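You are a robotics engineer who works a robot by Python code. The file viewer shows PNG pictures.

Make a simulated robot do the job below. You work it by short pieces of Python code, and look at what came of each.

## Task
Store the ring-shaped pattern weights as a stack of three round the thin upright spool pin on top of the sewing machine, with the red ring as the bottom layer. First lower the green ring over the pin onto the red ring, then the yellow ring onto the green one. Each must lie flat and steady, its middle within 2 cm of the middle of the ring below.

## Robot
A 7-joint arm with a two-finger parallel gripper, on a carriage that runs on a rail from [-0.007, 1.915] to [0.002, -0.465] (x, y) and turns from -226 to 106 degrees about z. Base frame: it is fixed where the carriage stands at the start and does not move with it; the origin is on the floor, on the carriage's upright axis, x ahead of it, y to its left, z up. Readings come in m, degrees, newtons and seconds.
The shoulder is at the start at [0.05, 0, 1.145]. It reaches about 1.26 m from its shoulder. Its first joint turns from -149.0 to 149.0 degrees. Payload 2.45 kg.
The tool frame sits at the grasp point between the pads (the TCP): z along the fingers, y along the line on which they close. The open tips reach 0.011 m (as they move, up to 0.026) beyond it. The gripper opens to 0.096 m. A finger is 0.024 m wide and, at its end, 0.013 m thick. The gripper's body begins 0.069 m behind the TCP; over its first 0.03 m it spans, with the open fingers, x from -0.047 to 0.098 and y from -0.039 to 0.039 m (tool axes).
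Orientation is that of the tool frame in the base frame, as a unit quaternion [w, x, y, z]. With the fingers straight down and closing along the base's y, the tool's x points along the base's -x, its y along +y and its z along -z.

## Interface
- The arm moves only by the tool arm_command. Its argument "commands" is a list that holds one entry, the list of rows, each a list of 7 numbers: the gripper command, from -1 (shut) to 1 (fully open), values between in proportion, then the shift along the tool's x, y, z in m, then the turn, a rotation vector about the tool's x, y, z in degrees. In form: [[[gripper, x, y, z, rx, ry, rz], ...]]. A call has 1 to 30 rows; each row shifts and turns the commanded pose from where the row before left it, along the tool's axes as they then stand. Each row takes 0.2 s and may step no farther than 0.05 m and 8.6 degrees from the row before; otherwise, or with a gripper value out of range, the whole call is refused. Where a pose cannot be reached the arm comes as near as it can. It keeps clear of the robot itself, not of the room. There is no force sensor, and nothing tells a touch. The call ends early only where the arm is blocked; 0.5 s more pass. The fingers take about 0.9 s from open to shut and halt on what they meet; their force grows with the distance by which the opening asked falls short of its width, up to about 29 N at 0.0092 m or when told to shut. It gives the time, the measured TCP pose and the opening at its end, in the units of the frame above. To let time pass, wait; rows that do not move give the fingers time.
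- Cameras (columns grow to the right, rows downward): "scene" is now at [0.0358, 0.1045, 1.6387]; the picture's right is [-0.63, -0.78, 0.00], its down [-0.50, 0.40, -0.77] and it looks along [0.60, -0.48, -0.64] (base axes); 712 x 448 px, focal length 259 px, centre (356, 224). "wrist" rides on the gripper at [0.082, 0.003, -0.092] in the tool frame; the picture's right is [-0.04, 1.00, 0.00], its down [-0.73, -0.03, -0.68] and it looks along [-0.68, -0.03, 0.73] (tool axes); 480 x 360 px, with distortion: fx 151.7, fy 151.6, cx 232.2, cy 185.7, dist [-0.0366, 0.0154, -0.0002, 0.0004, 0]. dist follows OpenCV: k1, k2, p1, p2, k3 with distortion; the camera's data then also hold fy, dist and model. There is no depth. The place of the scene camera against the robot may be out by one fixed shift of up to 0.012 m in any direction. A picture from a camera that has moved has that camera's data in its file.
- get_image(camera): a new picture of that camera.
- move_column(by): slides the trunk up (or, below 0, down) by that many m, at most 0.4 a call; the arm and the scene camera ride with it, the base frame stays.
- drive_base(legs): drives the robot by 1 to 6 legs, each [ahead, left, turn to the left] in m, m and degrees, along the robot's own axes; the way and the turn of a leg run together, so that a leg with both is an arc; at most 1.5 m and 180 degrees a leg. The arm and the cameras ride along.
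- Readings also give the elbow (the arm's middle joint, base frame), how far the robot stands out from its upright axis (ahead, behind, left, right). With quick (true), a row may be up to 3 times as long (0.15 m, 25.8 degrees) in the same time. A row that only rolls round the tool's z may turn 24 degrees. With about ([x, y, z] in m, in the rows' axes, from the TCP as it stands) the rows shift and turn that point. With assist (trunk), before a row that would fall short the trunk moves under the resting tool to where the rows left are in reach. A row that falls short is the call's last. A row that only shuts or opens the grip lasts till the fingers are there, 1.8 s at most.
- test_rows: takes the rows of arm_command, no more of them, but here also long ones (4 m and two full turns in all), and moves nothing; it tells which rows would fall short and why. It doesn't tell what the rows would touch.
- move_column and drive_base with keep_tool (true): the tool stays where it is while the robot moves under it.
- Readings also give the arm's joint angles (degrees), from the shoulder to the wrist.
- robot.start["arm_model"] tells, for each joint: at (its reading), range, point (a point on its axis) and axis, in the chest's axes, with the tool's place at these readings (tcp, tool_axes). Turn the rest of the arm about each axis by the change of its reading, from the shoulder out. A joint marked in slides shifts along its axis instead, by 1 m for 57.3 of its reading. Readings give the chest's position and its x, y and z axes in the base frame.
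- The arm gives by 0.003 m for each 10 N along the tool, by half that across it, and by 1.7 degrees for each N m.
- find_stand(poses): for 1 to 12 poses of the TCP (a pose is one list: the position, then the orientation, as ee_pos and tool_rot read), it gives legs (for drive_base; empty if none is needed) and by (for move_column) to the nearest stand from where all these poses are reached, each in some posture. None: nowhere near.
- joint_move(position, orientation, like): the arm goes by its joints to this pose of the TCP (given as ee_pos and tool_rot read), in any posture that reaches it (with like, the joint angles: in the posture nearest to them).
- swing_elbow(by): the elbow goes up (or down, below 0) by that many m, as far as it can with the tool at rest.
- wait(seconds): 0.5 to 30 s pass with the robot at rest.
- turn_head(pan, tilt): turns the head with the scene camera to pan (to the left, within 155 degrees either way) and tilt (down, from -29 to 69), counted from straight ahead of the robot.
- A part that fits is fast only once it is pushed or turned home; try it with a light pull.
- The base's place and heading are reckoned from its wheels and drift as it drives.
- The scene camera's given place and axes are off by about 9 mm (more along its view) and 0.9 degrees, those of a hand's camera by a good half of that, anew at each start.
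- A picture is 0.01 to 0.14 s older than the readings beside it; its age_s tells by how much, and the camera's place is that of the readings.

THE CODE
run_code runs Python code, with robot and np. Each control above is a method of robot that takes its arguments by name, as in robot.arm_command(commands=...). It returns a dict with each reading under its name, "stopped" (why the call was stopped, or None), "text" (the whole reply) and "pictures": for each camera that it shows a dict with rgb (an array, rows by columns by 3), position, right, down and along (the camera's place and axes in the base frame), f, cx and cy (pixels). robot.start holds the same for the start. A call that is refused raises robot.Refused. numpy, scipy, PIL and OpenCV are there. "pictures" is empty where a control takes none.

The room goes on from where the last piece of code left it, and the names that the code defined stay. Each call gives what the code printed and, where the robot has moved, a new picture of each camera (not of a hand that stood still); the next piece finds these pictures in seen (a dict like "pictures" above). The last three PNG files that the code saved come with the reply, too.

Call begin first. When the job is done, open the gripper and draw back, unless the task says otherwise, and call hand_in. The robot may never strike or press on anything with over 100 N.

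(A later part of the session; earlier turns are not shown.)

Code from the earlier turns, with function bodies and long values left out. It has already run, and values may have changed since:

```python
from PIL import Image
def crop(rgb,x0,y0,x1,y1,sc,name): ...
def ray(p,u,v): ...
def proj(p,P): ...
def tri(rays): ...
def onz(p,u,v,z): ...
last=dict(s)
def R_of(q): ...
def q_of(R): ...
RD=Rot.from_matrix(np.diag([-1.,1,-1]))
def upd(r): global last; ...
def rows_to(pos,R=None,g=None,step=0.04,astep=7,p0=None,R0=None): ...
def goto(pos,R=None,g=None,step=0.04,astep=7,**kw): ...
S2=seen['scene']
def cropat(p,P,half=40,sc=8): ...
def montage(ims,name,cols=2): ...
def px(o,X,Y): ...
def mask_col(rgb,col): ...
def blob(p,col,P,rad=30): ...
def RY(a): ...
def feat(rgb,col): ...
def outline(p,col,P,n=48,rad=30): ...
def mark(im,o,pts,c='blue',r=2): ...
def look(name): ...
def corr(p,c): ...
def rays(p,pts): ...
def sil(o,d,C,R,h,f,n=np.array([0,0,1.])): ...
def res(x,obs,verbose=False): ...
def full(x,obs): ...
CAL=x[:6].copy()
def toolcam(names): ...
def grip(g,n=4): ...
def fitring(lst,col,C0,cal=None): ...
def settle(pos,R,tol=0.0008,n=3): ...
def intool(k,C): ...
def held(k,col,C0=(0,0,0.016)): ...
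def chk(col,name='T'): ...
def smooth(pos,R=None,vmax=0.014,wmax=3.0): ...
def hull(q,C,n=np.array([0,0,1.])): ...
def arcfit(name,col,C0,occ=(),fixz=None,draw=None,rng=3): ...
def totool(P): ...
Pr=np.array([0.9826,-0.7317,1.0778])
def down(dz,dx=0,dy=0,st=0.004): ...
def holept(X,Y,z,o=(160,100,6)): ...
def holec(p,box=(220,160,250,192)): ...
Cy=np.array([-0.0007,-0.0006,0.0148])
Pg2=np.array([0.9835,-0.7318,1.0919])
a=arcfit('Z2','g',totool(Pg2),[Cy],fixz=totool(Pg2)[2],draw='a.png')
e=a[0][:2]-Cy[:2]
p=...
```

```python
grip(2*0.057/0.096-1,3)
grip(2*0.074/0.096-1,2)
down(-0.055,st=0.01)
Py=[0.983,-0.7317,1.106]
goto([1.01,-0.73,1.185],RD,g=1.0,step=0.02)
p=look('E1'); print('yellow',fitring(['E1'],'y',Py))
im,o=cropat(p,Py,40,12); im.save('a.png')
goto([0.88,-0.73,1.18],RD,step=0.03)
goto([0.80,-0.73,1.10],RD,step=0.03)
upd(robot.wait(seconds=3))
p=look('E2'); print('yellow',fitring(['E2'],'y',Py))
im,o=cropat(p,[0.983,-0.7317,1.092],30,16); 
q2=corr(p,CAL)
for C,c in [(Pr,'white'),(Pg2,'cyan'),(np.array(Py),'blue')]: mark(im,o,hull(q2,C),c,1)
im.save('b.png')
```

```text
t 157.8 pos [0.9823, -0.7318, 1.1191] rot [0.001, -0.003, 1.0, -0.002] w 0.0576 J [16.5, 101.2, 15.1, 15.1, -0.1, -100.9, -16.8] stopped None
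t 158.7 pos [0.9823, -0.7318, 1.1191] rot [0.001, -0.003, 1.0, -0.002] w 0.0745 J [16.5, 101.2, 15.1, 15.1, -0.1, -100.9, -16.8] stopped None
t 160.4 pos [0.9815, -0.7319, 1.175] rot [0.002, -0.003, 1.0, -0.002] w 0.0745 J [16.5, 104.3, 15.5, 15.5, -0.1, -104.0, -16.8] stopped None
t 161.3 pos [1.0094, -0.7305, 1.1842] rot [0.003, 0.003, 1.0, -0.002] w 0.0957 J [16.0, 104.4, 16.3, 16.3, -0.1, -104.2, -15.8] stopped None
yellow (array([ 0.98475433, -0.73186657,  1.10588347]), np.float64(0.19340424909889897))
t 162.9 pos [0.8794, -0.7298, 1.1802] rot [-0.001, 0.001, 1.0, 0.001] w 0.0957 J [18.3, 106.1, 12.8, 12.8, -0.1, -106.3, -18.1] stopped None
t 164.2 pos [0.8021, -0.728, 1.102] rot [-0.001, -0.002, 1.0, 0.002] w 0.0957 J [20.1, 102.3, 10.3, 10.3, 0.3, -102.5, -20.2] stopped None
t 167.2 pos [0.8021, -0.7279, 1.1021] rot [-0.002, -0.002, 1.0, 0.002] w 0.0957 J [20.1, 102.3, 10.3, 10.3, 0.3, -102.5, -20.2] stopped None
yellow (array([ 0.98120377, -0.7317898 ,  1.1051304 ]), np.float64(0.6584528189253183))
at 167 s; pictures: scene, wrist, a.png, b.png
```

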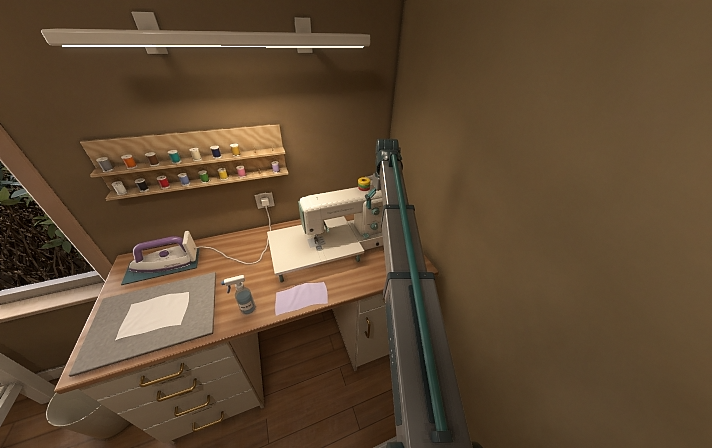

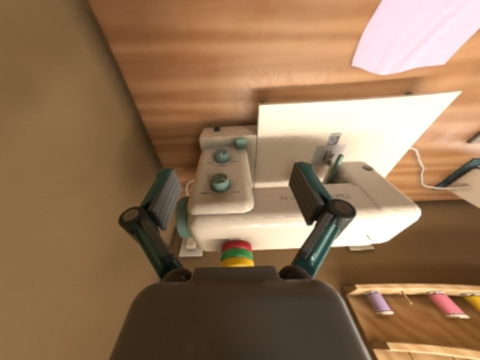

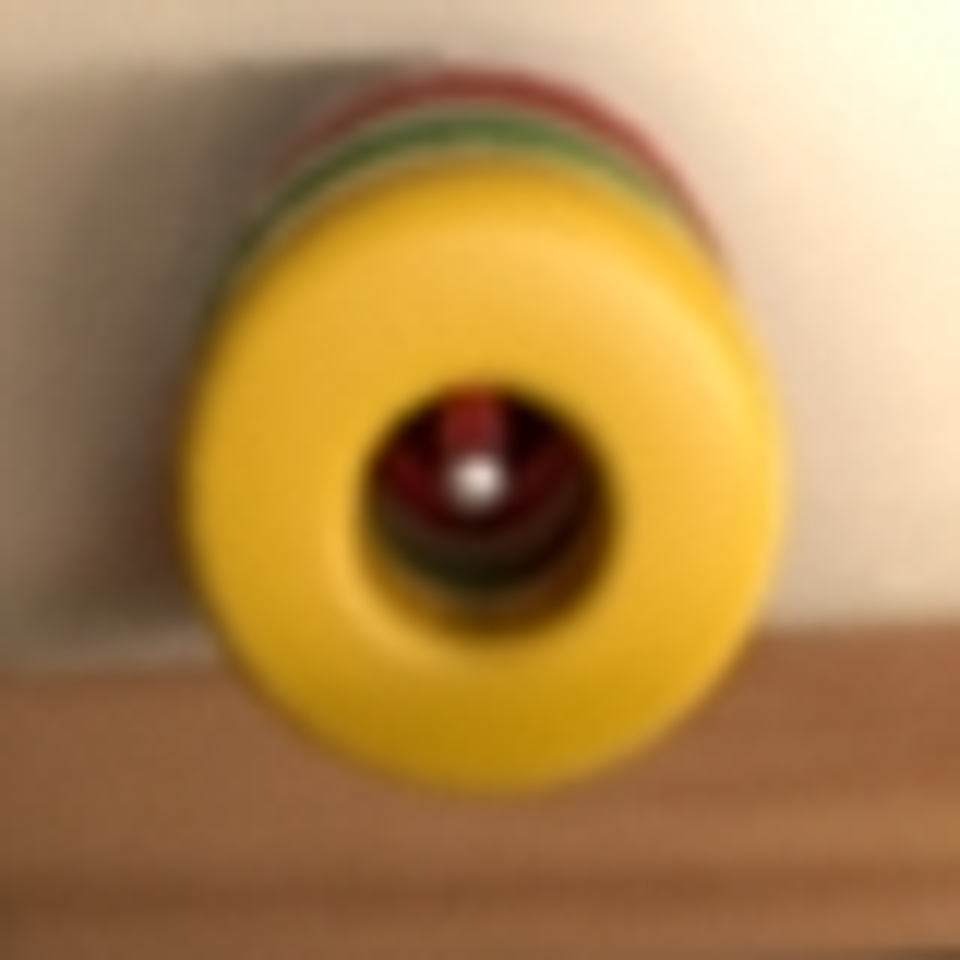

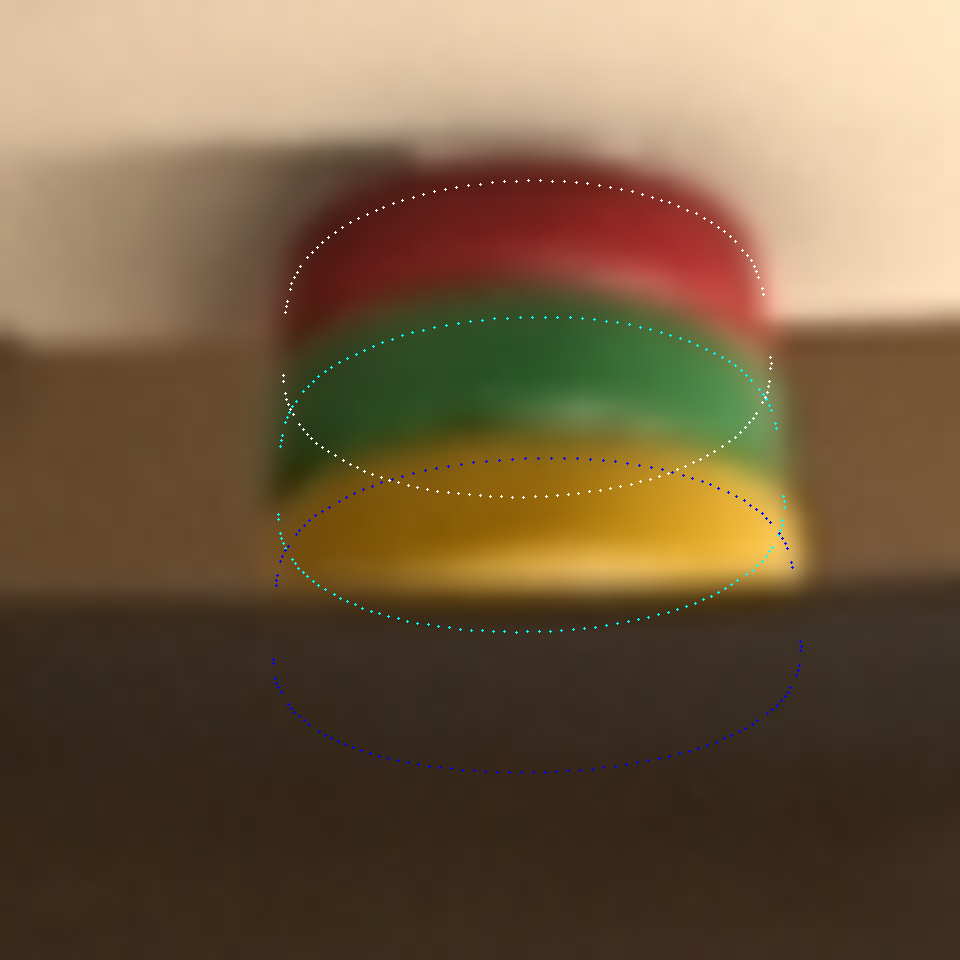

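```python
goto([0.66,-0.75,1.14],RD,step=0.03)
upd(robot.wait(seconds=2))
Sf=robot.get_image(camera='scene')['pictures']['scene']
ims=[Image.fromarray(p['rgb']).crop((200,160,420,330)).resize((660,510),Image.BICUBIC) for p in (S2,Sf)]
montage(ims,'a.png')
p=look('E3'); im,o=cropat(p,[0.983,-0.7317,1.092],24,16); im.save('b.png')
```

```text
t 168.7 pos [0.6624, -0.7523, 1.1385] rot [-0.001, -0.001, 1.0, -0.001] w 0.0957 J [25.9, 107.2, 7.2, 7.2, -0.1, -107.2, -26.1] stopped None
t 170.7 pos [0.6622, -0.7524, 1.1386] rot [-0.002, -0.002, 1.0, -0.002] w 0.0957 J [25.9, 107.2, 7.2, 7.2, -0.2, -107.3, -26.1] stopped None
at 171 s; pictures: scene, wrist, a.png, b.png
```

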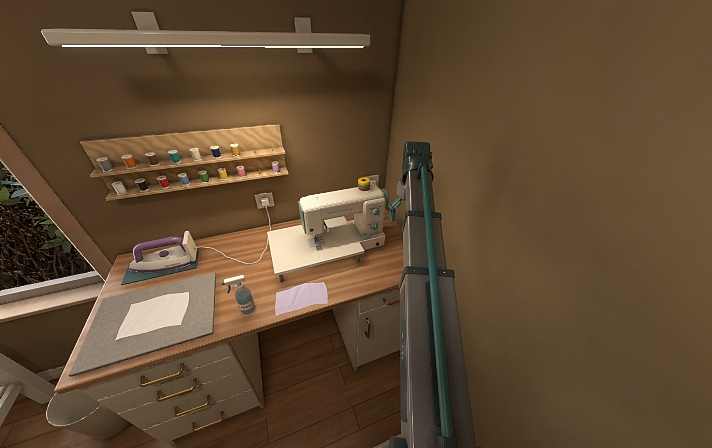

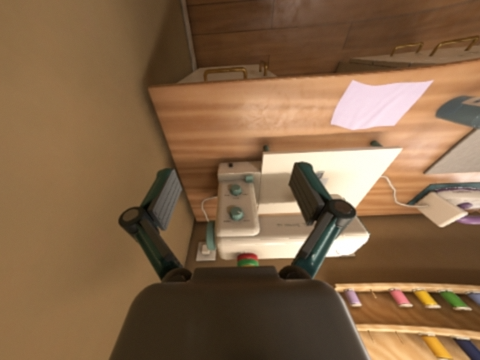

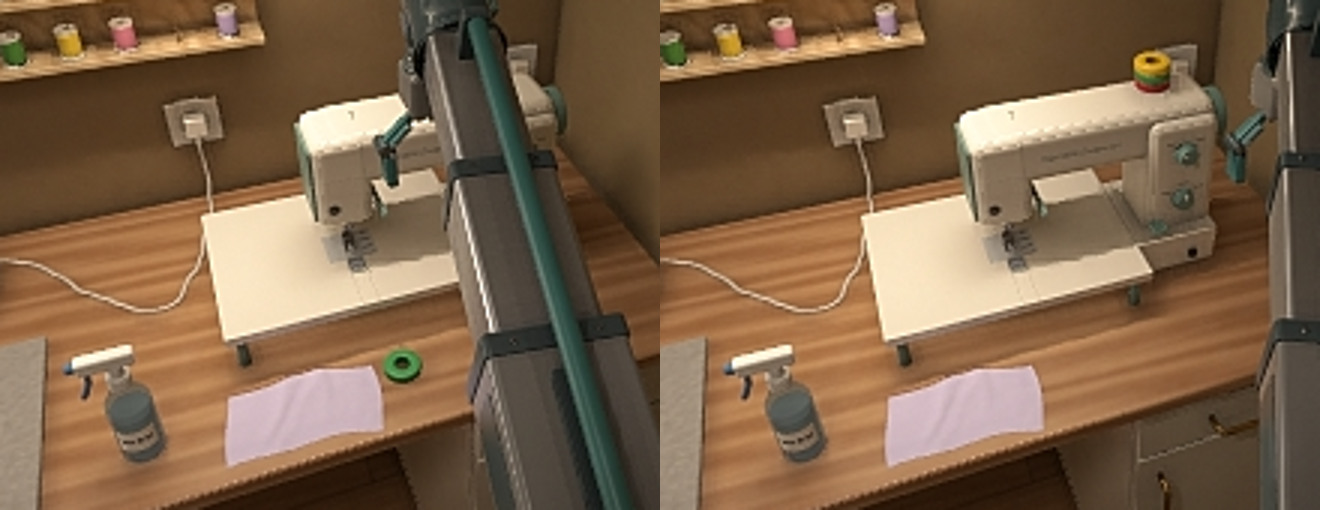

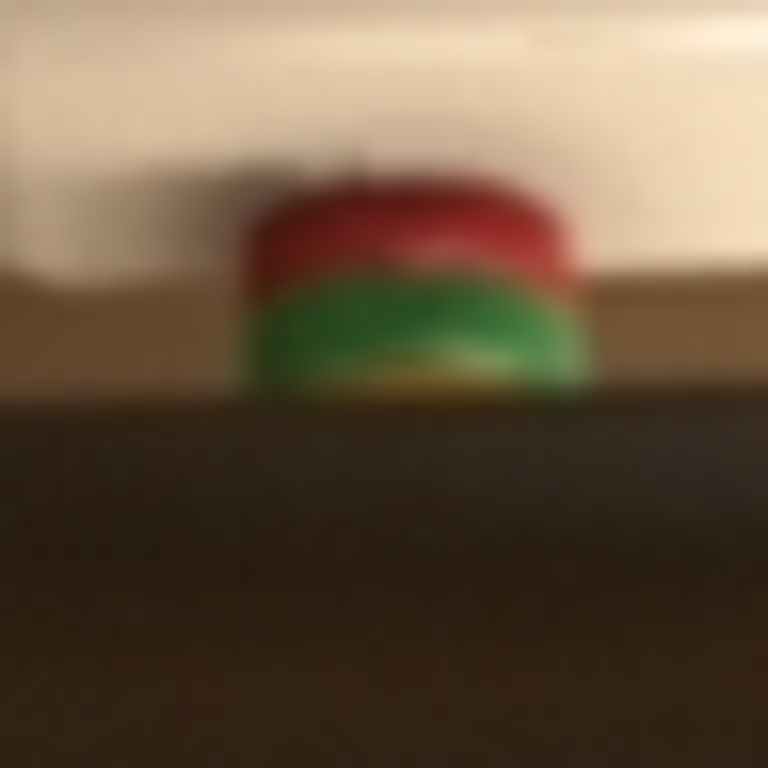

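Request:
hand_in()

```text
Handed in.
```

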